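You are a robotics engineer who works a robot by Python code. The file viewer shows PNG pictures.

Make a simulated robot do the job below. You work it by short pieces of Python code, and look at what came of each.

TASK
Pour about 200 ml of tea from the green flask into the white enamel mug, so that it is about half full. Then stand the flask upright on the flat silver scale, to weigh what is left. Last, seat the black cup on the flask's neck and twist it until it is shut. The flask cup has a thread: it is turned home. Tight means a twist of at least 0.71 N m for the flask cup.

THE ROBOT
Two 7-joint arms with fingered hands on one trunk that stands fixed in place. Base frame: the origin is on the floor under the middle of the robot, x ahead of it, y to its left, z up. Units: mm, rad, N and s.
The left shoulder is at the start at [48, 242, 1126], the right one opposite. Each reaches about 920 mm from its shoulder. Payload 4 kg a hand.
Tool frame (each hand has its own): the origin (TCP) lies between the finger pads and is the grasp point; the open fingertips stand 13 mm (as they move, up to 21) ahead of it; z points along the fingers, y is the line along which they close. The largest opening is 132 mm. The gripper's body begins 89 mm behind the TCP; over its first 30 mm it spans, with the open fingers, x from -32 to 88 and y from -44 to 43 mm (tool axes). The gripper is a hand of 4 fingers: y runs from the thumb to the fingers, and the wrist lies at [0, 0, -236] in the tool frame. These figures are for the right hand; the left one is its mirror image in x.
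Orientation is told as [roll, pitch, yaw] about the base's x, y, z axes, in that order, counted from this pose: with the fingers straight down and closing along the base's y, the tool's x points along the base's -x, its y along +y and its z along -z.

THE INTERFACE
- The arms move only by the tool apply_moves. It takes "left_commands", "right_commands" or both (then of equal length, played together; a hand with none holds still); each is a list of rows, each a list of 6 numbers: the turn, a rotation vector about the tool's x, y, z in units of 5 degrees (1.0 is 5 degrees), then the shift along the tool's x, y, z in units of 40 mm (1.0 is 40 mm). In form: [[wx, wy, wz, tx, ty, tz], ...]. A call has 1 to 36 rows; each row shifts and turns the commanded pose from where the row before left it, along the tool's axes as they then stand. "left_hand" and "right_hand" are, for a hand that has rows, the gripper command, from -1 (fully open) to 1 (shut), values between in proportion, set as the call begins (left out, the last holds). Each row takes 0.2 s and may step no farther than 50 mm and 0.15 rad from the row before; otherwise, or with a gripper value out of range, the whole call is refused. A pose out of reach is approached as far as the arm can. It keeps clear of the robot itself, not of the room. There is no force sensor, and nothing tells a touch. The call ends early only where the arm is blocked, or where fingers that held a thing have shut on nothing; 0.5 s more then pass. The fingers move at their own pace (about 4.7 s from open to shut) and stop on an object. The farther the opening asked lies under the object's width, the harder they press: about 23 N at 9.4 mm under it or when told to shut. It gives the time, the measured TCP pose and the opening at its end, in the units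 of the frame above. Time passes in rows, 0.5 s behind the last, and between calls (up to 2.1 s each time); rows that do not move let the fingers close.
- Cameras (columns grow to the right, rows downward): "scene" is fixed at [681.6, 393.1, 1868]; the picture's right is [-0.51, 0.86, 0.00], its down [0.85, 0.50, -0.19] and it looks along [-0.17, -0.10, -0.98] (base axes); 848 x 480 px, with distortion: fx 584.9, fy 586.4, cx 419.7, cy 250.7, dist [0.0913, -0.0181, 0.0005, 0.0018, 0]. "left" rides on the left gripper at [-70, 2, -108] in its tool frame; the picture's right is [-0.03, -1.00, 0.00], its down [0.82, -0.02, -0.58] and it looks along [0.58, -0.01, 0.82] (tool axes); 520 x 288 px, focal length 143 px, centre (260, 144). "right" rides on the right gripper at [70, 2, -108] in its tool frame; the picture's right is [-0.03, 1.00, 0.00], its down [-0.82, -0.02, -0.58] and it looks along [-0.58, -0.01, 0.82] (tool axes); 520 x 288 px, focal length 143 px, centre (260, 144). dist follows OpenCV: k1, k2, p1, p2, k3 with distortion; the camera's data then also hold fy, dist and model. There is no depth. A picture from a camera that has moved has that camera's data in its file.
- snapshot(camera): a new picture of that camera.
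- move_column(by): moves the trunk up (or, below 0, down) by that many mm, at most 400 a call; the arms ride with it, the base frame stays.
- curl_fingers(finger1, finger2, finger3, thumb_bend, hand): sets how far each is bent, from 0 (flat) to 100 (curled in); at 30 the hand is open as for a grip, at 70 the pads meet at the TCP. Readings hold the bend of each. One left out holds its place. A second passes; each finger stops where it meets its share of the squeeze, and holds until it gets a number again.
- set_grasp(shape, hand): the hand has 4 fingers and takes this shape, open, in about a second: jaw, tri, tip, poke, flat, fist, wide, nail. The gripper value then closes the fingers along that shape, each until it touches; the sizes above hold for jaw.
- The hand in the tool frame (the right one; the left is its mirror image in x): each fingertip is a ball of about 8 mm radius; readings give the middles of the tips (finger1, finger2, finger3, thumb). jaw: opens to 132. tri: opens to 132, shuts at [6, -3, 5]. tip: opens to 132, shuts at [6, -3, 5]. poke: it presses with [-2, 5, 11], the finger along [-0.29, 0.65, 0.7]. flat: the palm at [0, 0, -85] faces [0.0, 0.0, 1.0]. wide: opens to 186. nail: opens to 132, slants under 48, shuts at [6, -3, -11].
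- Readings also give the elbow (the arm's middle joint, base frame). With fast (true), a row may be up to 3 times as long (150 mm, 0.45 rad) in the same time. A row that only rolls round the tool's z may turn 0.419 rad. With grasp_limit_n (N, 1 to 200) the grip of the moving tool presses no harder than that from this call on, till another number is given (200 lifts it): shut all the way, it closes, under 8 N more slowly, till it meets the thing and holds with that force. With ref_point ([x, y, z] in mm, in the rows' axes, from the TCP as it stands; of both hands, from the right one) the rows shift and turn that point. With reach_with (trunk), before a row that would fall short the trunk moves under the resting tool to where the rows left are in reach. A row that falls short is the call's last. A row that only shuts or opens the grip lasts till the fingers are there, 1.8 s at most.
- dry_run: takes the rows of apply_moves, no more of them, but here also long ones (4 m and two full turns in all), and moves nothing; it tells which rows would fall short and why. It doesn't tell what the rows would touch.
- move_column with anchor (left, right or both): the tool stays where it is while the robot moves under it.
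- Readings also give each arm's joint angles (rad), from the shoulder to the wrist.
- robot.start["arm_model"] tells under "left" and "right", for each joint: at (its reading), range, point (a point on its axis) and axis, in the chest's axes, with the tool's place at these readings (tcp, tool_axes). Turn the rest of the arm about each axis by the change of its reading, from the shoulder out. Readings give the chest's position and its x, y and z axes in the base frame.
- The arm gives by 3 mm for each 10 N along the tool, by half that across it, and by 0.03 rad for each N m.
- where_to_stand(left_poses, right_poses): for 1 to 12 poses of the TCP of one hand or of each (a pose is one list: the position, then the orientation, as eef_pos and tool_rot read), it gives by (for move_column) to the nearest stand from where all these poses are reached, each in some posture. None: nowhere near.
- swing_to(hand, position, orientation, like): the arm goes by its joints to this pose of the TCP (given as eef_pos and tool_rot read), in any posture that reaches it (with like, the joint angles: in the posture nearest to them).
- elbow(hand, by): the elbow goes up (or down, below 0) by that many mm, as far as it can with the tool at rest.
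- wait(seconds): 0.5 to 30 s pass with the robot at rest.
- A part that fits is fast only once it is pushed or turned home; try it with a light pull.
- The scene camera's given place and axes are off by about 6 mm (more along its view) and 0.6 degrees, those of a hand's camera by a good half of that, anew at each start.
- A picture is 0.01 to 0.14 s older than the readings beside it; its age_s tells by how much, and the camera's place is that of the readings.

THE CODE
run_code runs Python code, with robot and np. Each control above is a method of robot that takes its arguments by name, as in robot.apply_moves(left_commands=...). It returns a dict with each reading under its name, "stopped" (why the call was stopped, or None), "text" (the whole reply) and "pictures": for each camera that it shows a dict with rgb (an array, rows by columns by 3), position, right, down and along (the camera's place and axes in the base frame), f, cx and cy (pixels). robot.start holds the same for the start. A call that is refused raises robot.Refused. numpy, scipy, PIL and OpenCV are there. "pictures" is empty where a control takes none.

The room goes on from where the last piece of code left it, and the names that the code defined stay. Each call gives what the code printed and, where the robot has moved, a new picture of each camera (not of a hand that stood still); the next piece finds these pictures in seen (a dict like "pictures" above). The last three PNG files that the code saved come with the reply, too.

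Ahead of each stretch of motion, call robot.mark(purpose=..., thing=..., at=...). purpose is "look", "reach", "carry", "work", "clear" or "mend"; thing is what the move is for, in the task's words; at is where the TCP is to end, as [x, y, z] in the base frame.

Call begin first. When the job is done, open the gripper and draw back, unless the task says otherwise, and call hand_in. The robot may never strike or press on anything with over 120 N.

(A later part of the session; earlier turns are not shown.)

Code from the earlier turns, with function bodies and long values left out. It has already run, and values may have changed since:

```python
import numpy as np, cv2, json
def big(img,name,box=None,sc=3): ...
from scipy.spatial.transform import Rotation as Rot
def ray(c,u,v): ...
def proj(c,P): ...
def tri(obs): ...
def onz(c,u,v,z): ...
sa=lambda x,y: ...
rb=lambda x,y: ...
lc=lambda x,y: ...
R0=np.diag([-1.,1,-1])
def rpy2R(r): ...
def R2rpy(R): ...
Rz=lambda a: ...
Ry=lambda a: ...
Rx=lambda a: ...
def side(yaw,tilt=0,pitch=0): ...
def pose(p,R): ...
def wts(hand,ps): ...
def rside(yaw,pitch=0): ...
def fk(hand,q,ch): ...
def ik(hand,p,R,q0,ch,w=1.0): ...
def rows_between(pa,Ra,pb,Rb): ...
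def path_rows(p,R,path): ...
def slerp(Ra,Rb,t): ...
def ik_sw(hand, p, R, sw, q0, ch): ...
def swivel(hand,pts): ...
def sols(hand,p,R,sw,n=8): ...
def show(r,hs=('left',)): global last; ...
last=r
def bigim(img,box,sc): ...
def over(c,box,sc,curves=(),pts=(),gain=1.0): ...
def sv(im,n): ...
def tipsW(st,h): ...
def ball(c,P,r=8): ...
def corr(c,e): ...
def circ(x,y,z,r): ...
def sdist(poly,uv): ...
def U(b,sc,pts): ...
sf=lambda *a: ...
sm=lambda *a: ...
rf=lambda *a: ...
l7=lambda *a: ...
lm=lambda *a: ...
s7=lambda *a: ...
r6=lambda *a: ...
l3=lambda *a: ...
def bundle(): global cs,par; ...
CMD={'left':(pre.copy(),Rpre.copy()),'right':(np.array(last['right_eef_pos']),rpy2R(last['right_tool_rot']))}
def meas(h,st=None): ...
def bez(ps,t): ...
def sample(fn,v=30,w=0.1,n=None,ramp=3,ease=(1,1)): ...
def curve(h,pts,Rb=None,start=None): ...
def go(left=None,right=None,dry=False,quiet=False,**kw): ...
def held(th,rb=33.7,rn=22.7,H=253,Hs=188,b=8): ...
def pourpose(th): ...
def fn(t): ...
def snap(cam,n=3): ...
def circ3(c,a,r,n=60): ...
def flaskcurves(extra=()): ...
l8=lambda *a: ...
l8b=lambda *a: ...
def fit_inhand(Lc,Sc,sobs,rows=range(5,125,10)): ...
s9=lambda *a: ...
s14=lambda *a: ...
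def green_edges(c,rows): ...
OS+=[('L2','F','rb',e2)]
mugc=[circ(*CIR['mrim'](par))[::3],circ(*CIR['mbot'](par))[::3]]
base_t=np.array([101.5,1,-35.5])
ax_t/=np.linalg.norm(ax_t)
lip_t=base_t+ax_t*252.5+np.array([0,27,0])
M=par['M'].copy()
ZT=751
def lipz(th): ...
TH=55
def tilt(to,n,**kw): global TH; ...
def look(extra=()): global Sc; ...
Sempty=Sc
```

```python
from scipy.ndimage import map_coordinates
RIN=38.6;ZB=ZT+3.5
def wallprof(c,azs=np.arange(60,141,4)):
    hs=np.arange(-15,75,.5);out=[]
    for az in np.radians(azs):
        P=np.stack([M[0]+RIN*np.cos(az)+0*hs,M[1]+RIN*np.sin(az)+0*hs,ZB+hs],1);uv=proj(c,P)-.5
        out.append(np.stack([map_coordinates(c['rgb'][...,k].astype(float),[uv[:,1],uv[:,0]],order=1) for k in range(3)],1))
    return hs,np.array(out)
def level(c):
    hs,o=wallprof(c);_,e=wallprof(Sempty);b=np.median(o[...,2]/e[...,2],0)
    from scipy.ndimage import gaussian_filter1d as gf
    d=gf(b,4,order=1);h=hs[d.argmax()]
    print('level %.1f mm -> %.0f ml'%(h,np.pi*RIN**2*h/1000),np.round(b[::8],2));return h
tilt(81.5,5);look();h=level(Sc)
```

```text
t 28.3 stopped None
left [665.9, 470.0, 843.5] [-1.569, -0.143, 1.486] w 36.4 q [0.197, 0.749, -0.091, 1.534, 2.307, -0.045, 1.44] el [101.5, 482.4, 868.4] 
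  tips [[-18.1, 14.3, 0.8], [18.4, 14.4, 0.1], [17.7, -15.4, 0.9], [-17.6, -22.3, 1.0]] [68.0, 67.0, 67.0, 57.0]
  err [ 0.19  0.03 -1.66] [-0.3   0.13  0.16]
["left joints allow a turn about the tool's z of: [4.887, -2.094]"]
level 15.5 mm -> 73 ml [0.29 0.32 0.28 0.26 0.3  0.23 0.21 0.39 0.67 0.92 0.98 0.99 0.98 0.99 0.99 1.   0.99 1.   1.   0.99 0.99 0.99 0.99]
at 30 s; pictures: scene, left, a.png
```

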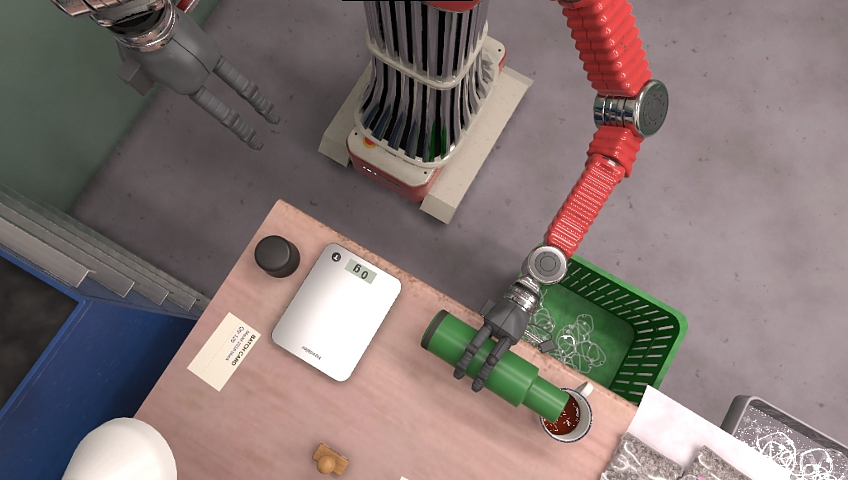

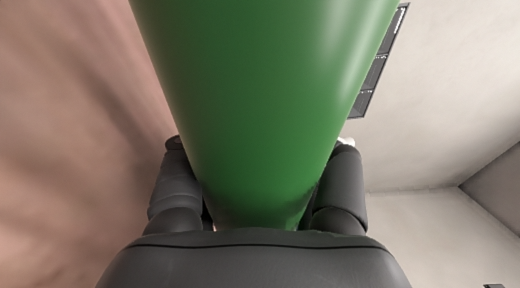

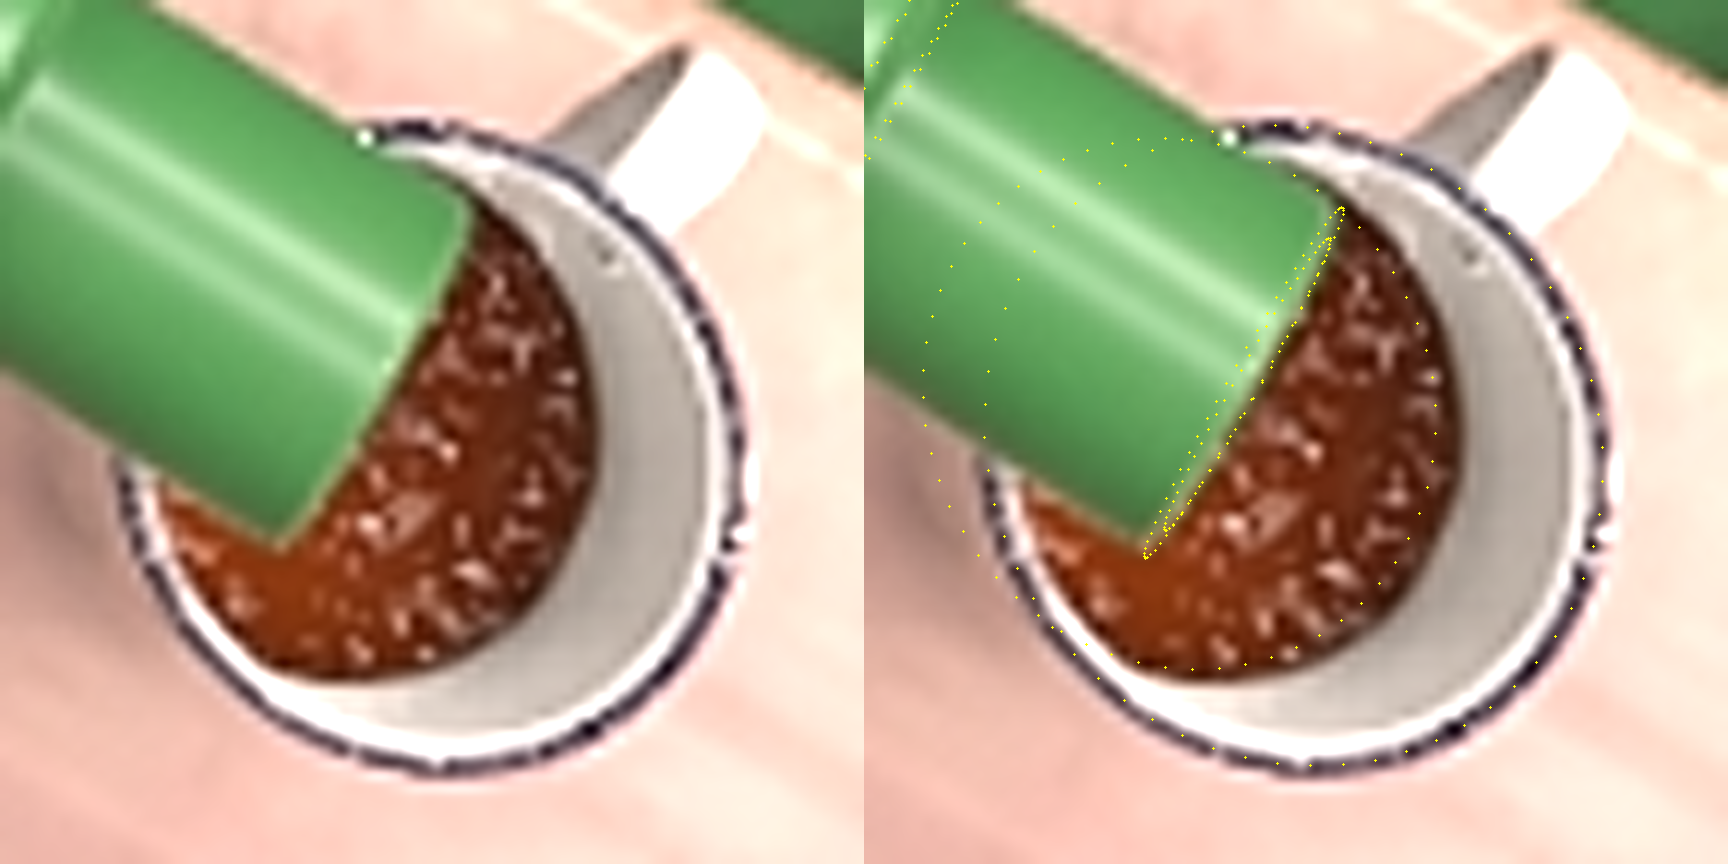

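```python
from scipy.ndimage import gaussian_filter1d as gf
def level(c):
    hs,o=wallprof(c);_,e=wallprof(Sempty);b=np.median(o[...,2]/e[...,2],0)
    return hs[gf(b,4,order=1).argmax()]
h=level(snap('scene',1));log=[h]
tilt(84.5,5)
for i in range(60):
    h=level(snap('scene',1));log.append(h)
    if h>=40.5: break
    if len(log)>6 and isinstance(log[-6],float) and all(isinstance(x,float) for x in log[-6:]) and h-log[-6]<1.2 and TH<88:
        tilt(TH+(1.2 if h<37 else 0.6),3);log.append('t%.1f'%TH)
tilt(72,5)
print(log);look([circ(*M,ZB+42,RIN)[::3]]);print(level(Sc))
```

```text
t 34.3 stopped None
left [666.4, 469.7, 852.9] [-1.569, -0.097, 1.487] w 36.4 q [0.199, 0.785, -0.113, 1.555, 2.344, -0.016, 1.487] el [100.3, 491.2, 877.8] 
  tips [[-18.1, 14.3, 0.8], [18.4, 14.4, 0.1], [17.7, -15.4, 0.9], [-17.6, -22.3, 1.0]] [68.0, 67.0, 67.0, 57.0]
  err [ 0.66 -0.62  0.23] [0.07 0.1  0.21]
["left joints allow a turn about the tool's z of: [5.061, -1.92]"]
t 39.5 stopped None
left [665.4, 470.3, 830.6] [-1.565, -0.316, 1.486] w 36.3 q [0.195, 0.693, -0.045, 1.497, 2.197, -0.096, 1.323] el [102.5, 465.4, 856.9] 
  tips [[-18.1, 14.3, 0.8], [18.4, 14.4, 0.1], [17.7, -15.4, 0.9], [-17.6, -22.3, 1.0]] [68.0, 67.0, 67.0, 57.0]
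  err [-0.45 -1.32  0.54] [0.13 0.31 0.24]
["left joints allow a turn about the tool's z of: [4.538, -2.269]"]
[np.float64(24.5), np.float64(33.0), np.float64(33.5), np.float64(35.5), np.float64(37.0), np.float64(38.0), np.float64(39.0), np.float64(40.0), np.float64(40.5)]
45.0
at 40 s; pictures: scene, left, a.png
```

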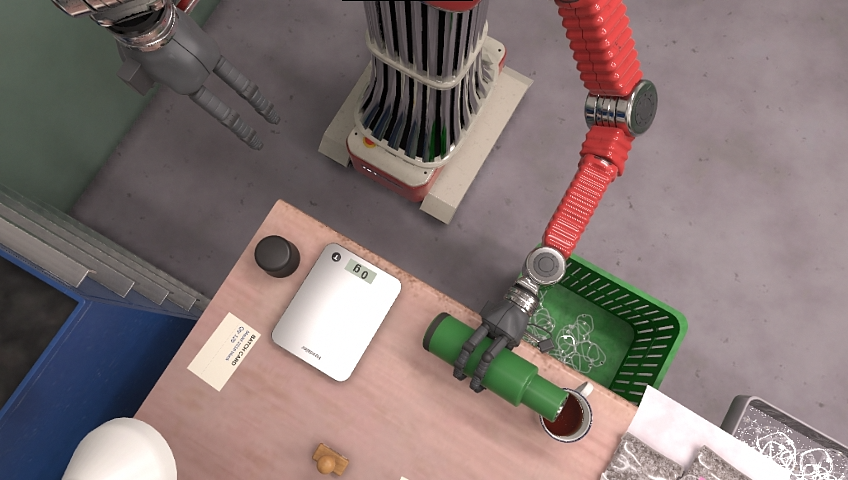

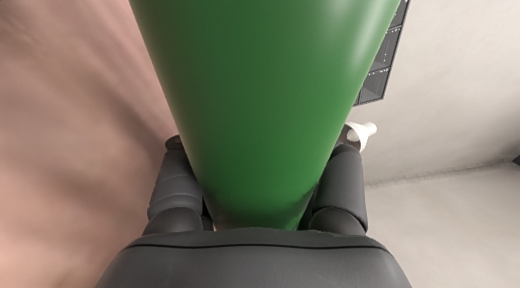

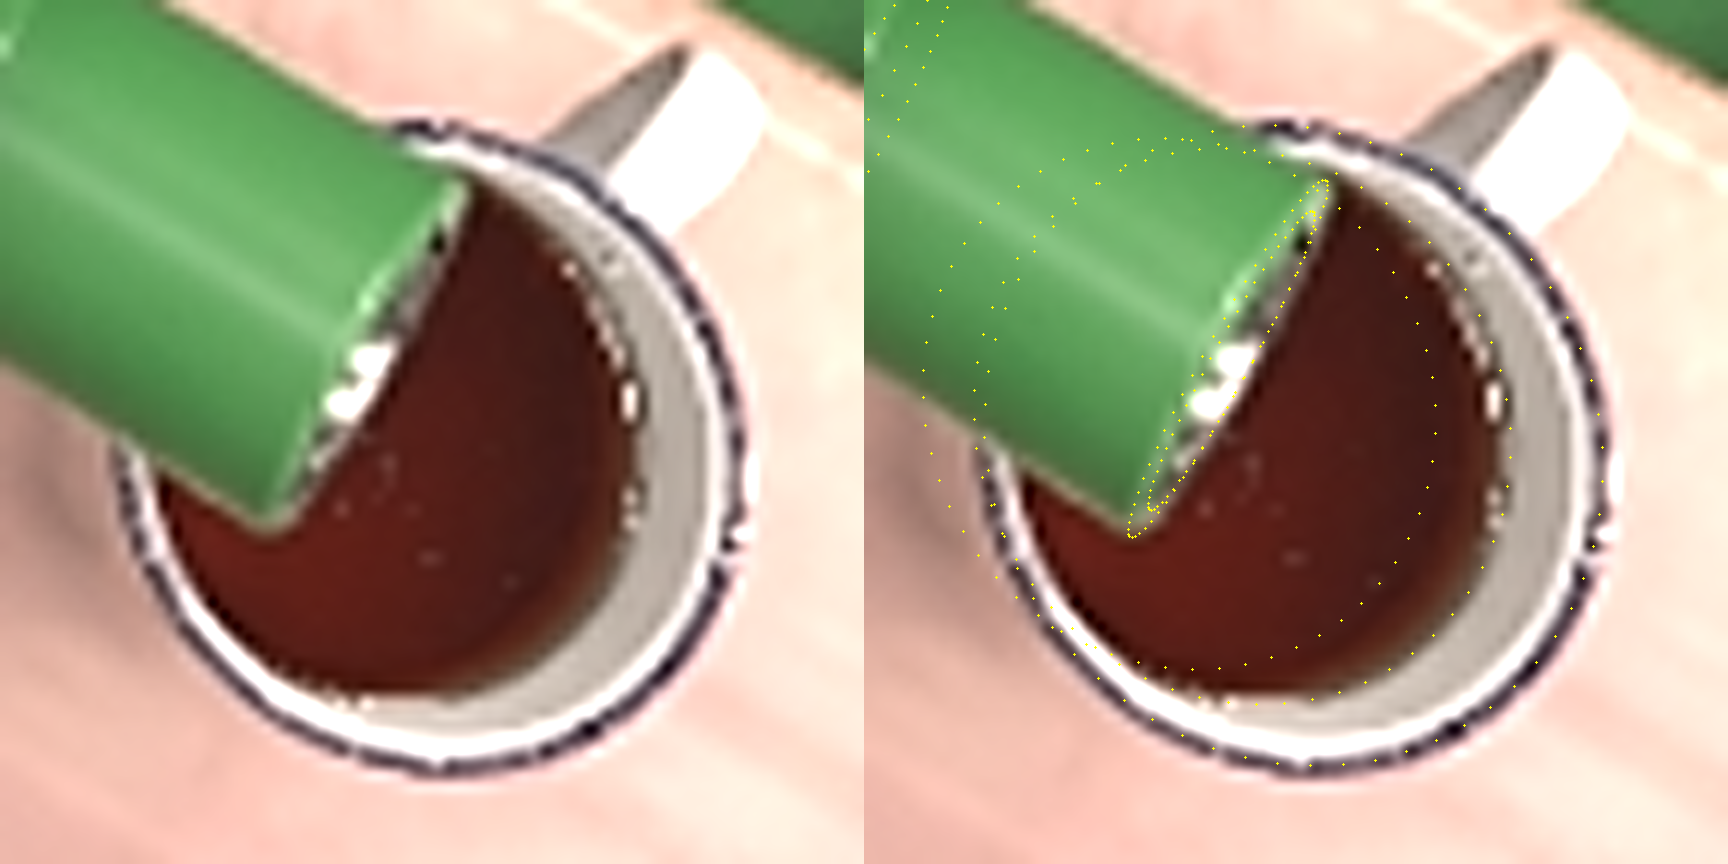

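```python
ZS=768.0
print([onz(cs['S'],*s7(*q)[0],ZS) for q in[(1308,247),(1375,775),(885,958),(826,452)]])
FS=np.array([662,206.])
def align(a,b):
    v=np.cross(a,b);return Rot.from_rotvec(v/np.linalg.norm(v)*np.arcsin(np.linalg.norm(v))).as_matrix()
def placepose(dz,yaw=-8):
    R=side(yaw);R=align(R@ax_t,[0,0,1.])@R
    return np.r_[FS,ZS+dz]-R@base_t,R
pa,Ra=pourpose(55);pb,Rb=placepose(12)
def fn(t):
    if t<0.2: return pourpose(72-17*t/0.2)
    t=(t-0.2)/0.8;u=min(t/0.65,1);u=u*(2-u)
    return bez([pa,pa+[5,10,55],pb+[0,60,30],pb+[0,0,22],pb],t),slerp(Ra,Rb,u)
path=sample(fn,v=24,w=0.075,ramp=4);print(len(path))
for p,R in path[::2]:
    b=p+R@base_t;a=R@ax_t;print(p,b[:2],round(b[2]-38*np.hypot(a[0],a[1])-ZT,1),p+R@lip_t)
r=go(left=path,dry=True)
if r['text'].startswith('every') and min((p+R@base_t)[2]-38*np.hypot(*(R@ax_t)[:2]) for p,R in path)>ZT+10:
    robot.mark(purpose='carry',thing='green flask',at=placepose(0)[0].tolist())
    r=go(left=path)
    S5=snap('scene');L5=snap('left');R5=snap('right');st5=last
    sv(over(S5,(265,235,405,385),8,flaskcurves()),'a.png');sv(over(R5,(275,65,395,155),12,flaskcurves()),'b.png');sv(over(S5,(500,350,630,470),8),'c.png');print(level(S5))
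```

```text
[array([569.47, 198.84, 768.  ]), array([682.43, 288.21, 768.  ]), array([787.64, 200.84, 768.  ]), array([682.81, 115.15, 768.  ])]
26
[665.89 471.97 831.34] [622.18 379.7 ] 10.8 [631.85 626.29 856.18]
[666.08 474.24 837.51] [622.62 384.74] 10.9 [631.85 626.29 873.53]
[666.62 480.39 847.55] [623.71 397.18] 11.2 [631.85 626.29 903.17]
[667.65 484.82 858.02] [624.97 410.66] 12.8 [632.92 621.1  934.27]
[669.55 479.01 868.44] [626.82 415.83] 16.5 [635.41 602.9  963.72]
[672.37 464.83 878.  ] [629.82 414.08] 21.6 [638.47 573.64 990.27]
[676.19 441.23 886.61] [634.04 404.09] 28.2 [ 642.19  532.6  1013.44]
[681.14 406.18 894.06] [639.62 383.53] 36.1 [ 646.71  478.15 1032.71]
[687.02 359.79 899.47] [646.24 350.9 ] 44.0 [ 651.9   412.66 1046.31]
[692.43 312.32 901.71] [652.25 312.95] 49.2 [ 656.69  351.62 1052.6 ]
[697.22 264.75 900.77] [657.36 270.1 ] 50.0 [ 661.13  297.2  1053.21]
[700.73 222.26 895.24] [660.88 227.75] 44.5 [ 664.63  254.49 1047.72]
[701.83 201.67 884.31] [661.98 207.16] 33.6 [ 665.73  233.9  1036.79]
every row is in reach
left fingertips at the last pose, as now bent (base frame): [[706.0, 214.0, 897.0], [704.0, 215.0, 861.0], [700.0, 184.0, 861.0], [701.0, 177.0, 897.0]]
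t 45.3 stopped None
left [702.1, 200.4, 879.2] [-0.221, -1.517, 0.082] w 36.4 q [0.85, 0.771, -1.133, 1.77, 2.553, 0.749, 0.059] el [242.2, 468.8, 933.8] 
  tips [[-18.1, 14.3, 0.8], [18.4, 14.4, 0.1], [17.7, -15.4, 0.9], [-17.6, -22.3, 1.0]] [68.0, 67.0, 67.0, 57.0]
  err [ 0.25 -0.11 -0.53] [-0.    0.32  0.04]
["left joints allow a turn about the tool's z of: [3.84, -3.84]"]
45.0
at 45 s; pictures: scene, left, a.png, b.png, c.png
```

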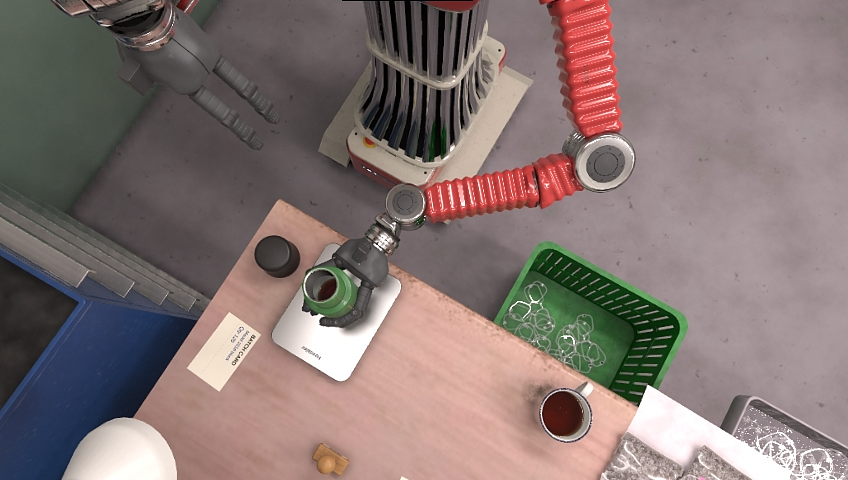

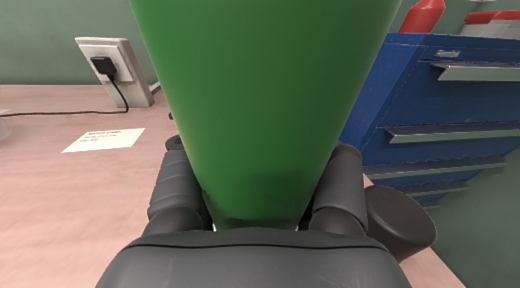

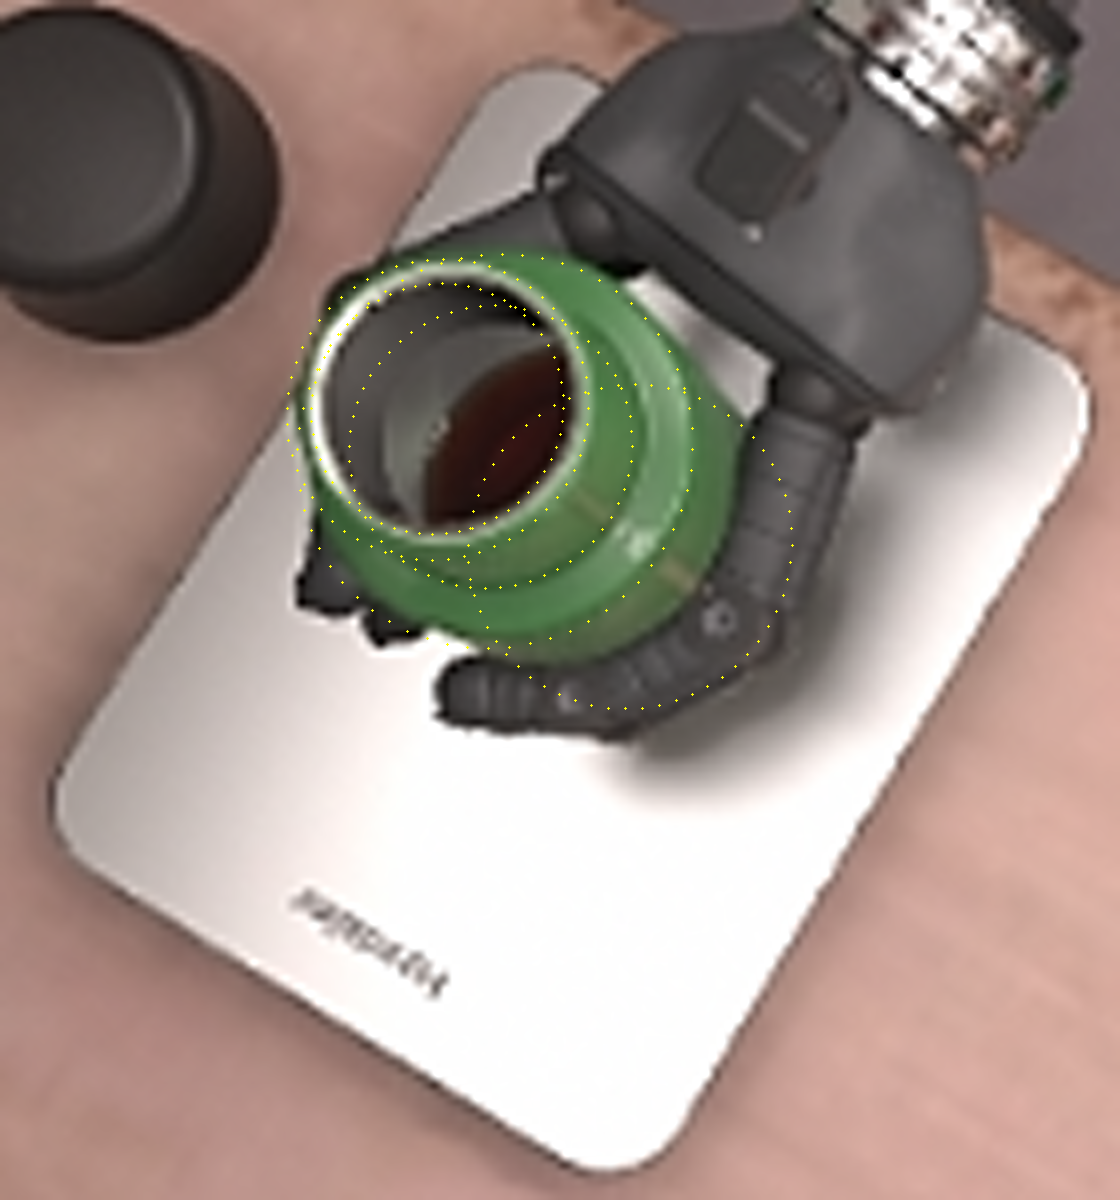

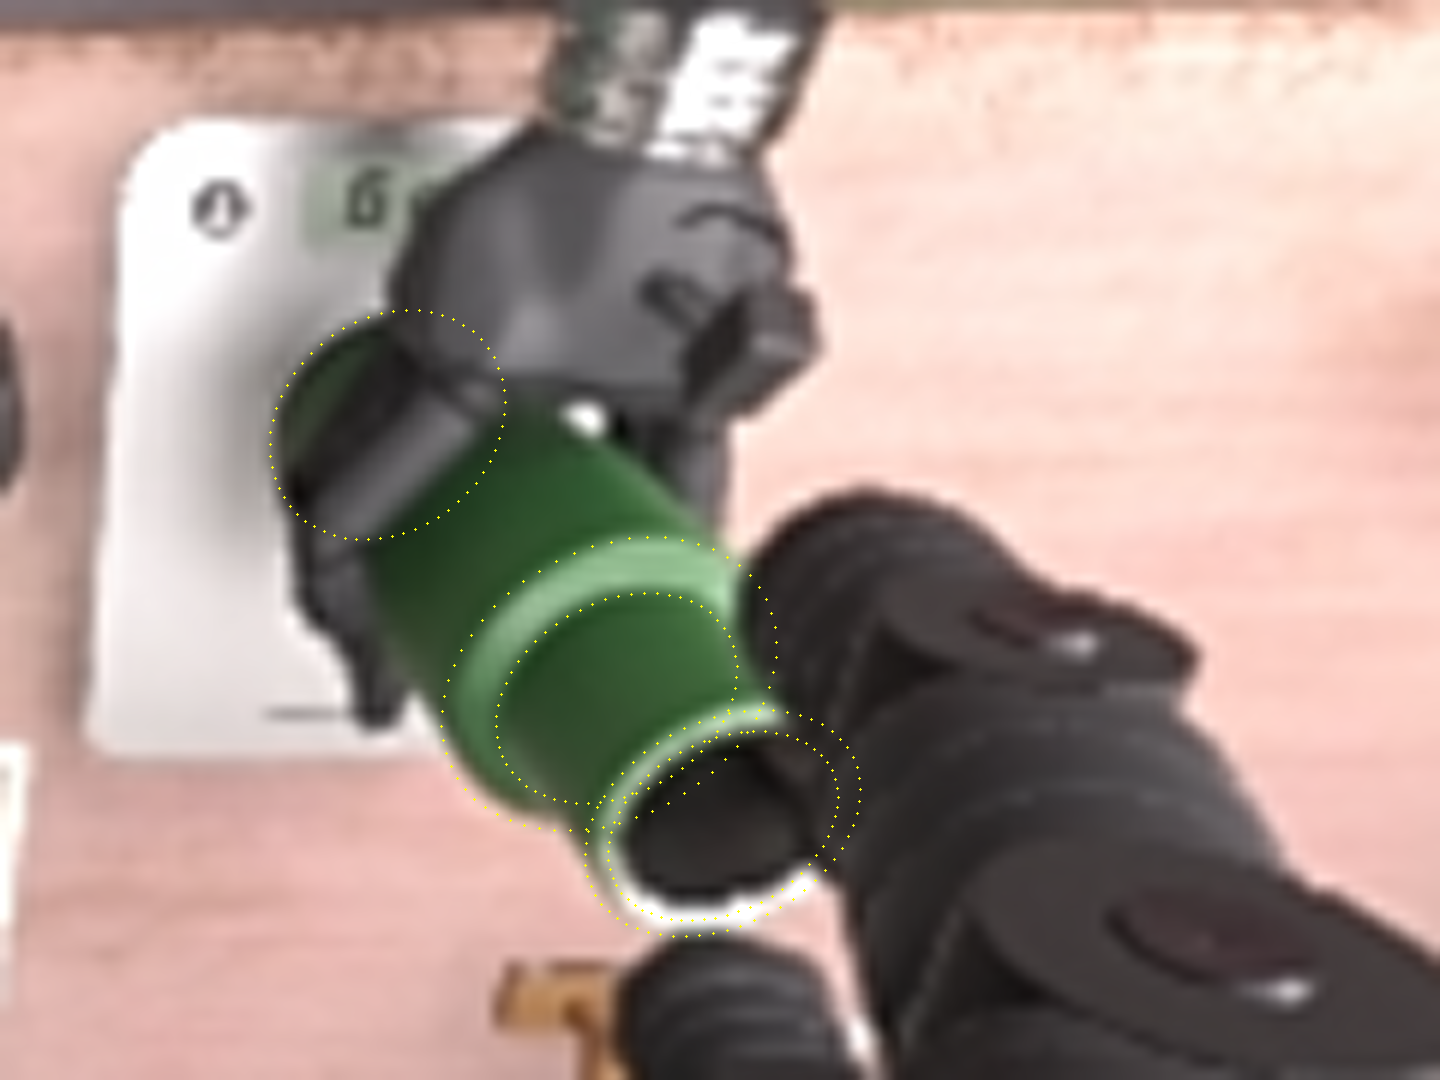

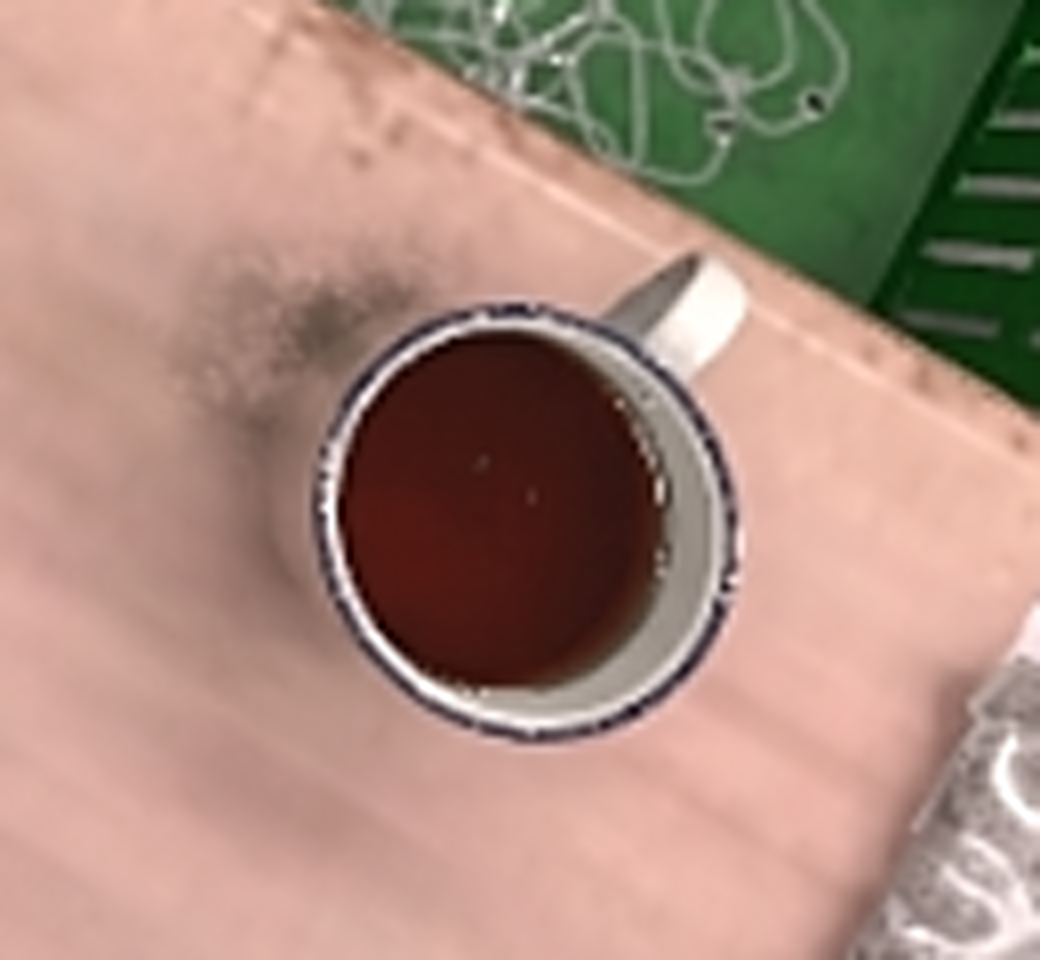

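```python
pb,Rb=placepose(-1)
r=go(left=sample(curve('left',[pb]),n=5,ramp=2))
R6=snap('right');S6=snap('scene')
sv(np.hstack([over(R5,(280,70,340,120),14),over(R6,(280,70,340,120),14)]),'b.png');sv(over(S6,(265,235,405,385),6,flaskcurves()),'a.png')
```

```text
t 46.7 stopped None
left [703.6, 199.8, 869.2] [-0.162, -1.515, 0.021] w 36.4 q [0.836, 0.757, -1.131, 1.744, 2.527, 0.737, 0.075] el [240.9, 465.2, 929.3] 
  tips [[-18.1, 14.3, 0.8], [18.4, 14.4, 0.1], [17.7, -15.4, 0.9], [-17.6, -22.3, 1.0]] [68.0, 67.0, 67.0, 57.0]
  err [ 1.75 -0.71  2.47] [ 0.18  0.44 -0.08]
["left joints allow a turn about the tool's z of: [4.014, -3.84]"]
at 47 s; pictures: scene, left, b.png, a.png
```

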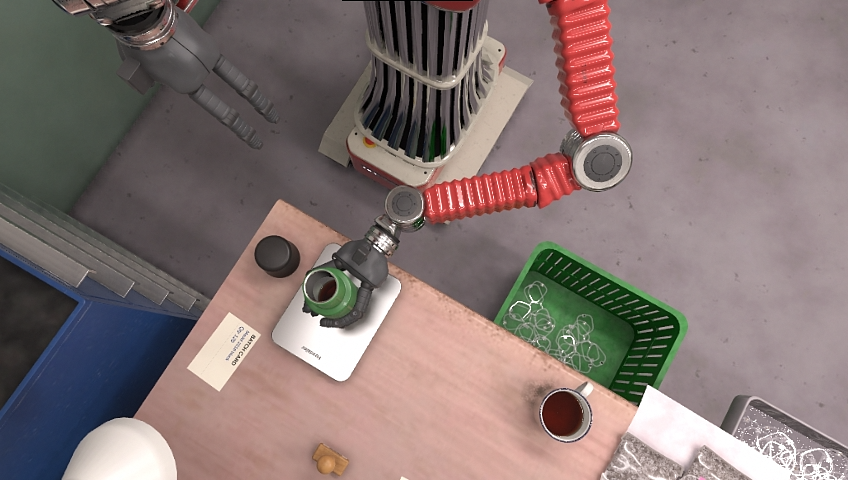

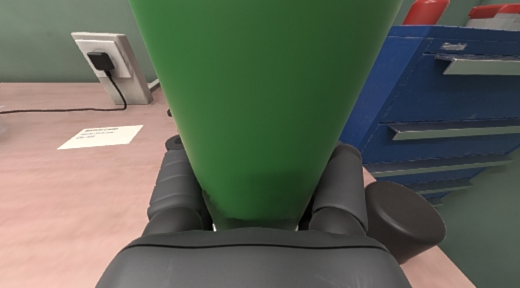

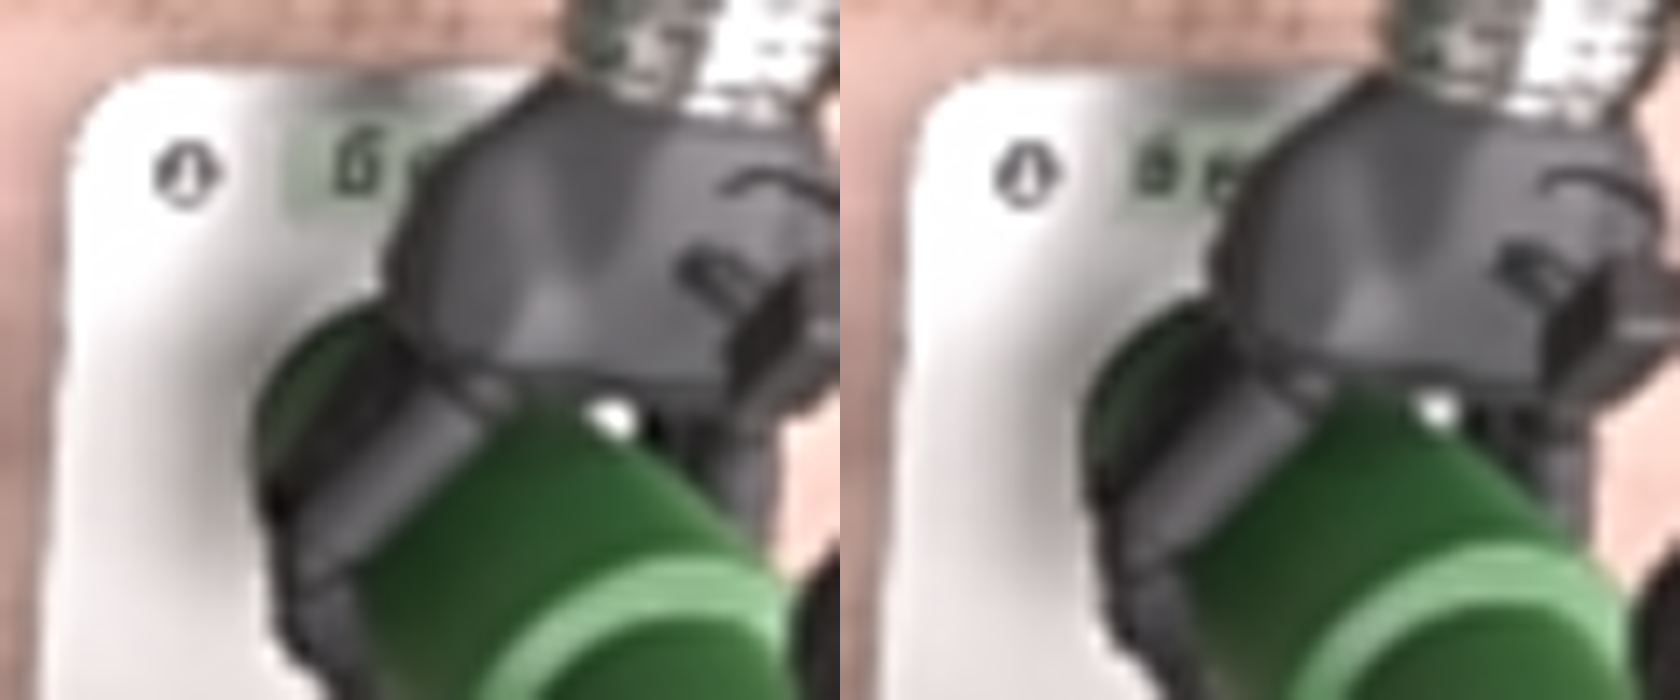

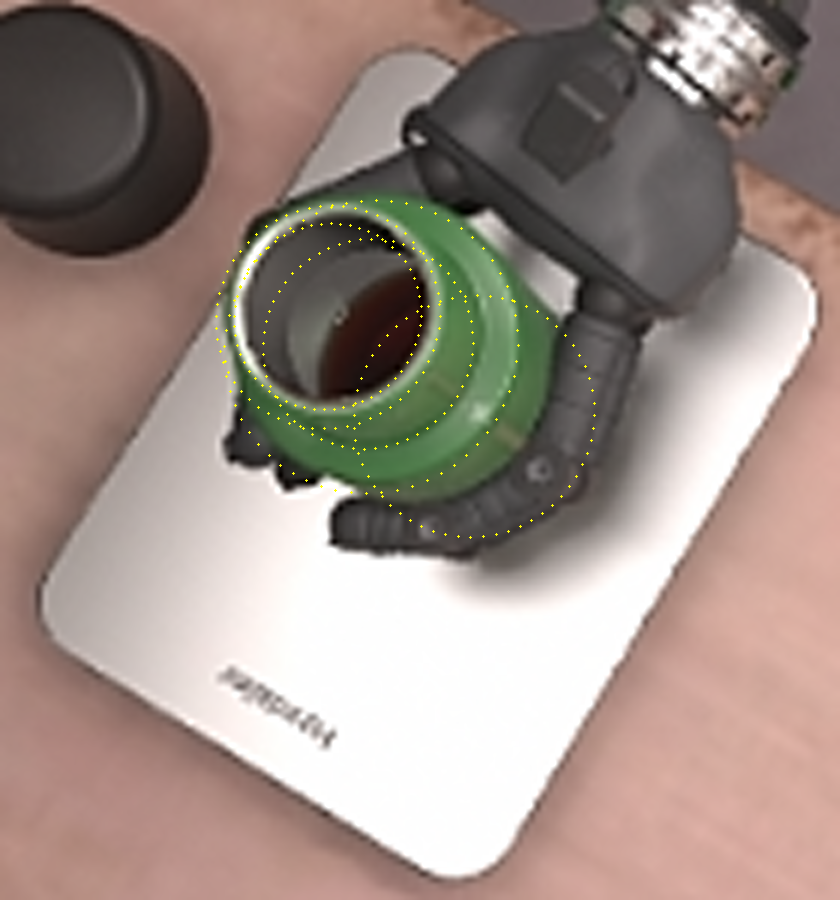

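```python
def spheres(h,p,R,op=108,cup=False):
    sx=-1 if h=='left' else 1;y=op/2+8;o=[]
    for x in(-18,18):
        for sg in(-1,1): o+=[(x,sg*y,5,9),(x,sg*(y+5),-18,10),(x,sg*60,-51,11),(x,sg*45,-72,11),(x,sg*30,-100,20)]
    o+=[(0,0,-115,35),(0,0,-160,35),(0,0,-236,62),(sx*72,0,-112,22)]
    if cup: o+=[(0,0,0,40),(0,0,25,42)]
    o=np.array(o,float);return o[:,:3]@R.T+p,o[:,3]
def cyl_clear(sp,c,z0,z1,r):
    P,rr=sp;dr=np.linalg.norm(P[:,:2]-c,axis=1)-r;dz=np.maximum(P[:,2]-z1,z0-P[:,2])
    d=np.where((dr>0)&(dz>0),np.hypot(dr,dz),np.maximum(dr,dz));return (d-rr).min()
def hh(a,b): return (np.linalg.norm(a[0][:,None]-b[0][None],axis=2)-a[1][:,None]-b[1][None]).min()
Cc=par['C'].copy()
def rbez(Rs,t):
    Rs=list(Rs)
    while len(Rs)>1: Rs=[slerp(a,b,t) for a,b in zip(Rs[:-1],Rs[1:])]
    return Rs[0]
p0,Rp0=CMD['left'];pback=p0-Rp0[:,2]*75
CMD['right']=meas('right')
Rcup=Rz(-10)@R0
def fnL(t):
    if t<0.15: return p0+(pback-p0)*t/0.15,Rp0
    t=(t-0.15)/0.85
    return bez([pback,pback-Rp0[:,2]*90,[520,110,890],[Cc[0]-5,Cc[1],905],[*Cc,850]],t),rbez([Rp0,side(-50,0,3),side(-75,0,15),side(-40,0,90),Rcup],t)
pathL=sample(fnL,v=32,w=0.125);print(len(pathL))
Rrh=side(32,0,-2.7)
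pwait=np.array([450,-10,905.])
pathR=sample(curve('right',[[470,-80,1150],[430,-50,950],pwait],Rrh),n=len(pathL))
ch=(last['chest position'],last['chest axes'])
ql=np.array(last['left_joint angles']);qr=np.array(last['right_joint angles'])
for (p,R),(p2,R2) in zip(pathL,pathR):
    ql,e=ik('left',p,R,ql,ch,w=3);qr,e2=ik('right',p2,R2,qr,ch,w=3);a=spheres('left',p,R);b=spheres('right',p2,R2,132)
    print(p.round(),ql,round(e,1),'fl',round(cyl_clear(a,FS,768,1021,38)),'cup',round(cyl_clear(a,Cc,751,814,37)),'hh',round(hh(a,b)),qr,round(e2,1))
r=go(left=pathL,right=pathR,dry=True)
```

```text
25
[694. 202. 867.] [ 0.81  0.77 -1.13  1.76  2.49  0.74  0.1 ] 0.0 fl 9 cup 53 hh 276 [ 2.24 -0.02 -1.48  0.83  1.95 -1.98 -0.63] 0.0
[679. 204. 868.] [ 0.79  0.8  -1.13  1.81  2.49  0.77  0.1 ] 0.0 fl 18 cup 54 hh 274 [ 2.24  0.05 -1.47  0.97  1.95 -1.94 -0.57] 0.0
[656. 207. 869.] [ 0.75  0.84 -1.13  1.89  2.48  0.8   0.1 ] 0.0 fl 15 cup 59 hh 272 [ 2.23  0.14 -1.46  1.14  1.93 -1.87 -0.51] 0.0
[626. 211. 870.] [ 0.71  0.9  -1.13  1.99  2.45  0.84  0.11] 0.0 fl 22 cup 67 hh 266 [ 2.22  0.24 -1.45  1.34  1.9  -1.79 -0.45] 0.0
[612. 212. 871.] [ 0.69  0.98 -1.12  2.01  2.4   0.68  0.19] 0.0 fl 23 cup 76 hh 266 [ 2.2   0.32 -1.45  1.51  1.85 -1.72 -0.39] 0.0
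[599. 210. 872.] [ 0.67  1.05 -1.1   2.02  2.33  0.53  0.27] 0.0 fl 21 cup 86 hh 264 [ 2.19  0.4  -1.44  1.67  1.8  -1.65 -0.34] 0.0
[586. 205. 874.] [ 0.65  1.1  -1.06  2.02  2.27  0.37  0.35] 0.0 fl 17 cup 96 hh 259 [ 2.17  0.46 -1.45  1.81  1.73 -1.59 -0.29] 0.0
[576. 197. 876.] [ 0.65  1.13 -1.03  2.02  2.24  0.21  0.39] 0.0 fl 10 cup 106 hh 250 [ 2.15  0.52 -1.45  1.94  1.65 -1.53 -0.23] 0.0
[568. 186. 878.] [ 0.77  1.16 -1.13  2.01  2.29  0.1   0.38] 0.0 fl 4 cup 113 hh 230 [ 2.13  0.57 -1.46  2.07  1.56 -1.48 -0.18] 0.0
[563. 172. 880.] [ 1.11  1.18 -1.45  2.01  2.4   0.05  0.37] 0.1 fl 0 cup 117 hh 208 [ 2.1   0.61 -1.48  2.18  1.45 -1.43 -0.12] 0.0
[562. 156. 883.] [ 1.55  1.14 -1.9   2.01  2.53  0.04  0.4 ] 0.1 fl 1 cup 116 hh 185 [ 2.07  0.64 -1.51  2.28  1.32 -1.4  -0.06] 0.0
[565. 141. 885.] [ 1.89  1.01 -2.24  2.    2.64  0.04  0.46] 0.1 fl 3 cup 102 hh 162 [ 2.03  0.67 -1.54  2.37  1.18 -1.38  0.01] 0.0
[570. 127. 886.] [ 2.09  0.85 -2.44  1.97  2.75  0.03  0.54] 0.0 fl 5 cup 91 hh 140 [ 1.98  0.69 -1.58  2.45  1.01 -1.37  0.07] 0.0
[577. 114. 887.] [ 2.21  0.68 -2.56  1.93  2.84 -0.01  0.64] 0.0 fl 9 cup 81 hh 124 [ 1.93  0.69 -1.63  2.51  0.84 -1.37  0.12] 2.1
[585. 103. 887.] [ 2.24  0.57 -2.57  1.87  2.23 -0.12  1.38] 0.6 fl 11 cup 74 hh 117 [ 1.91  0.67 -1.72  2.51  0.68 -1.35  0.16] 16.3
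[593.  93. 887.] [ 2.26  0.46 -2.57  1.8   2.28 -0.23  1.47] 0.0 fl 14 cup 68 hh 114 [ 1.9   0.65 -1.84  2.51  0.49 -1.33  0.23] 26.4
[602.  83. 886.] [ 2.26  0.37 -2.56  1.71  2.34 -0.35  1.53] 0.0 fl 17 cup 63 hh 112 [ 1.88  0.61 -1.98  2.51  0.26 -1.33  0.33] 31.1
[611.  75. 884.] [ 2.25  0.28 -2.55  1.61  2.4  -0.49  1.58] 0.0 fl 21 cup 59 hh 114 [ 1.86  0.57 -2.12  2.51  0.02 -1.38  0.43] 29.2
[620.  68. 881.] [ 2.23  0.19 -2.54  1.49  2.45 -0.62  1.64] 0.0 fl 25 cup 56 hh 124 [ 1.82  0.53 -2.24  2.51 -0.19 -1.45  0.5 ] 20.9
[628.  62. 878.] [ 2.19  0.11 -2.55  1.36  2.49 -0.76  1.69] 0.0 fl 29 cup 53 hh 127 [ 1.78  0.51 -2.31  2.51 -0.34 -1.51  0.52] 8.2
[636.  57. 873.] [ 2.14  0.03 -2.56  1.22  2.53 -0.88  1.75] 0.0 fl 33 cup 49 hh 122 [ 1.74  0.49 -2.36  2.49 -0.48 -1.55  0.52] 0.0
[643.  53. 866.] [ 2.08 -0.03 -2.57  1.08  2.55 -1.    1.82] 0.0 fl 36 cup 44 hh 120 [ 1.69  0.46 -2.4   2.43 -0.61 -1.58  0.54] 0.0
[647.  51. 859.] [ 2.04 -0.06 -2.57  0.99  2.55 -1.07  1.89] 0.0 fl 38 cup 39 hh 120 [ 1.65  0.45 -2.42  2.38 -0.69 -1.6   0.55] 0.0
[649.  51. 853.] [ 2.02 -0.07 -2.57  0.96  2.55 -1.09  1.94] 0.0 fl 40 cup 35 hh 121 [ 1.63  0.43 -2.43  2.35 -0.74 -1.61  0.55] 0.0
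[650.  51. 850.] [ 2.01 -0.07 -2.57  0.95  2.55 -1.09  1.97] 0.0 fl 40 cup 32 hh 121 [ 1.62  0.43 -2.44  2.33 -0.77 -1.61  0.56] 0.0
right hand would fall short: row 15, 16, 17, 18, 19, 20, 21, 22, 23, 24 (row 15: joint 4 at its end (1 is at the shoulder); short by 17.0 mm and 0.07 rad; another posture of the arm reaches the last pose; with reach_with the robot looks for a place from which the rows are in reach)
left fingertips at the last pose, as now bent (base frame): [[670.0, 61.0, 849.0], [635.0, 68.0, 849.0], [630.0, 38.0, 849.0], [664.0, 25.0, 849.0]]
right fingertips at the last pose, as now bent (base frame): [[416.0, 57.0, 888.0], [415.0, 56.0, 924.0], [493.0, -70.0, 924.0], [495.0, -69.0, 888.0]]
at 47 s; pictures: scene
```

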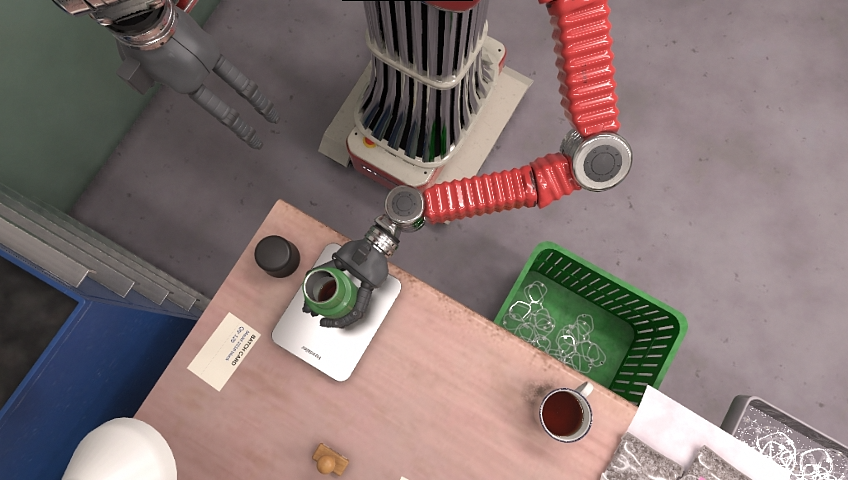

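```python
def fnL(t):
    if t<0.15: return p0+(pback-p0)*t/0.15,Rp0
    t=(t-0.15)/0.85
    return bez([pback,pback-Rp0[:,2]*135,[500,95,890],[Cc[0]-10,Cc[1]-5,915],[*Cc,855]],t),rbez([Rp0,side(-40,0,3),side(-75,0,10),side(-45,0,80),Rcup],t)
pathL=sample(fnL,v=34,w=0.125);print(len(pathL))
pwait=np.array([475,-5,900.]);pr0,Rr0=CMD['right']
fnR=lambda t:(bez([pr0,[490,-60,1120],[455,-50,940],pwait],t),slerp(Rr0,Rrh,t**1.5))
pathR=sample(fnR,n=len(pathL))
ql=np.array(last['left_joint angles']);qr=np.array(last['right_joint angles'])
for (p,R),(p2,R2) in zip(pathL,pathR):
    ql,e=ik('left',p,R,ql,ch,w=3);qr,e2=ik('right',p2,R2,qr,ch,w=3);a=spheres('left',p,R);b=spheres('right',p2,R2,120)
    print(p.round(),ql,round(e,1),'fl',round(cyl_clear(a,FS,768,1021,38)),'cup',round(cyl_clear(a,Cc,751,814,37)),'hh',round(hh(a,b)),qr,round(e2,1))
print(np.linalg.norm(np.array(path_rows(*CMD['right'],pathR))[:,:3],axis=1).max()*np.radians(5))
pgr=np.r_[FS,890]+Rrh[:,2]*40
more=[(np.r_[Cc,794],Rcup),(np.r_[Cc,1000],Rcup),(np.r_[FS,1080],Rz(25)@R0),(np.r_[FS,1010],Rz(25)@R0),(np.r_[FS,1010],Rz(-90)@R0),(np.r_[FS,1010],Rz(-180)@R0),(np.r_[FS,1010],Rz(-270)@R0)]
r=go(left=pathL+more,right=pathR+[pathR[-1]]*2+[(pgr,Rrh)]*5,dry=True)
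```

```text
24
[694. 202. 867.] [ 0.81  0.77 -1.13  1.76  2.49  0.74  0.1 ] 0.0 fl 10 cup 53 hh 276 [ 2.24 -0.02 -1.48  0.81  1.95 -1.99 -0.63] 0.0
[677. 204. 868.] [ 0.79  0.8  -1.13  1.82  2.49  0.77  0.1 ] 0.0 fl 18 cup 54 hh 270 [ 2.22  0.04 -1.48  0.93  1.96 -1.96 -0.58] 0.0
[652. 208. 869.] [ 0.75  0.85 -1.13  1.9   2.48  0.81  0.1 ] 0.0 fl 15 cup 60 hh 262 [ 2.2   0.12 -1.47  1.1   1.95 -1.9  -0.51] 0.0
[620. 212. 871.] [ 0.7   0.92 -1.13  2.    2.44  0.81  0.13] 0.0 fl 24 cup 70 hh 252 [ 2.18  0.22 -1.47  1.3   1.93 -1.83 -0.44] 0.0
[594. 212. 872.] [ 0.66  1.02 -1.12  2.06  2.38  0.68  0.21] 0.0 fl 30 cup 85 hh 247 [ 2.15  0.3  -1.47  1.48  1.88 -1.74 -0.38] 0.0
[573. 208. 874.] [ 0.64  1.1  -1.11  2.09  2.31  0.54  0.29] 0.0 fl 33 cup 101 hh 240 [ 2.13  0.38 -1.48  1.65  1.82 -1.66 -0.33] 0.0
[557. 199. 876.] [ 0.64  1.15 -1.09  2.11  2.26  0.4   0.35] 0.0 fl 33 cup 115 hh 217 [ 2.1   0.45 -1.49  1.81  1.73 -1.58 -0.27] 0.0
[545. 186. 879.] [ 0.69  1.19 -1.12  2.12  2.31  0.27  0.33] 0.0 fl 30 cup 126 hh 191 [ 2.07  0.5  -1.51  1.95  1.62 -1.51 -0.21] 0.0
[539. 170. 882.] [ 0.92  1.21 -1.32  2.12  2.49  0.18  0.22] 0.1 fl 27 cup 132 hh 165 [ 2.04  0.55 -1.53  2.07  1.5  -1.44 -0.14] 0.0
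[539. 153. 885.] [ 1.35  1.19 -1.73  2.12  2.75  0.15  0.09] 0.1 fl 26 cup 123 hh 138 [ 2.01  0.58 -1.56  2.18  1.36 -1.4  -0.08] 0.0
[544. 135. 888.] [ 1.78  1.08 -2.15  2.1   2.86  0.15  0.16] 0.1 fl 27 cup 107 hh 112 [ 1.97  0.61 -1.59  2.27  1.21 -1.37 -0.01] 0.0
[552. 119. 890.] [ 2.06  0.9  -2.41  2.07  2.86  0.14  0.38] 0.1 fl 25 cup 93 hh 90 [ 1.93  0.63 -1.63  2.35  1.04 -1.35  0.05] 0.0
[562. 105. 891.] [ 2.21  0.7  -2.56  2.02  2.86  0.11  0.59] 0.0 fl 26 cup 81 hh 74 [ 1.87  0.64 -1.67  2.41  0.86 -1.35  0.1 ] 0.0
[573.  93. 892.] [ 2.07  0.75 -2.28  1.95  1.39 -0.3   2.08] 0.6 fl 27 cup 73 hh 62 [ 1.81  0.65 -1.72  2.46  0.66 -1.35  0.14] 0.0
[584.  83. 891.] [ 2.07  0.66 -2.24  1.87  1.58 -0.43  1.99] 0.0 fl 27 cup 66 hh 63 [ 1.75  0.65 -1.78  2.49  0.47 -1.36  0.17] 0.0
[596.  74. 891.] [ 2.07  0.57 -2.2   1.77  1.72 -0.57  1.96] 0.0 fl 28 cup 62 hh 64 [ 1.68  0.66 -1.84  2.51  0.27 -1.37  0.19] 0.0
[607.  67. 889.] [ 2.05  0.48 -2.18  1.66  1.82 -0.7   1.95] 0.0 fl 30 cup 58 hh 73 [ 1.62  0.66 -1.89  2.5   0.07 -1.37  0.21] 0.0
[617.  61. 886.] [ 2.04  0.39 -2.16  1.54  1.9  -0.82  1.96] 0.0 fl 32 cup 56 hh 88 [ 1.56  0.66 -1.95  2.49 -0.12 -1.36  0.22] 0.0
[627.  56. 882.] [ 2.02  0.3  -2.16  1.4   1.97 -0.93  1.98] 0.0 fl 35 cup 53 hh 96 [ 1.5   0.66 -2.    2.45 -0.3  -1.35  0.24] 0.0
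[636.  53. 877.] [ 1.99  0.22 -2.16  1.26  2.03 -1.04  2.  ] 0.0 fl 37 cup 50 hh 94 [ 1.46  0.65 -2.04  2.41 -0.47 -1.34  0.27] 0.0
[643.  51. 870.] [ 1.95  0.14 -2.17  1.12  2.07 -1.14  2.04] 0.0 fl 38 cup 46 hh 94 [ 1.41  0.64 -2.07  2.35 -0.63 -1.32  0.3 ] 0.0
[647.  50. 863.] [ 1.92  0.1  -2.18  1.03  2.1  -1.2   2.07] 0.0 fl 39 cup 42 hh 95 [ 1.39  0.63 -2.09  2.31 -0.74 -1.31  0.33] 0.0
[649.  51. 858.] [ 1.9   0.07 -2.18  0.97  2.12 -1.22  2.1 ] 0.0 fl 40 cup 38 hh 95 [ 1.37  0.63 -2.1   2.28 -0.81 -1.31  0.36] 0.0
[650.  51. 855.] [ 1.89  0.06 -2.19  0.95  2.12 -1.24  2.12] 0.0 fl 40 cup 36 hh 96 [ 1.36  0.62 -2.11  2.26 -0.84 -1.31  0.37] 0.0
0.08801692074960361
left hand would fall short: row 14, 15, 16, 17, 18, 19, 20, 21, 22, 23, 24, 25, 26, 27 (row 14: joint 3, 5 at its end (1 is at the shoulder); short by 14.0 mm and 0.122 rad; another posture of the arm reaches the last pose; with reach_with the robot looks for a place from which the rows are in reach)
left fingertips at the last pose, as now bent (base frame): [[649.0, 223.0, 1009.0], [648.0, 187.0, 1009.0], [679.0, 187.0, 1009.0], [686.0, 223.0, 1009.0]]
right fingertips at the last pose, as now bent (base frame): [[662.0, 294.0, 876.0], [660.0, 293.0, 912.0], [739.0, 167.0, 912.0], [740.0, 168.0, 876.0]]
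at 47 s; pictures: scene
```

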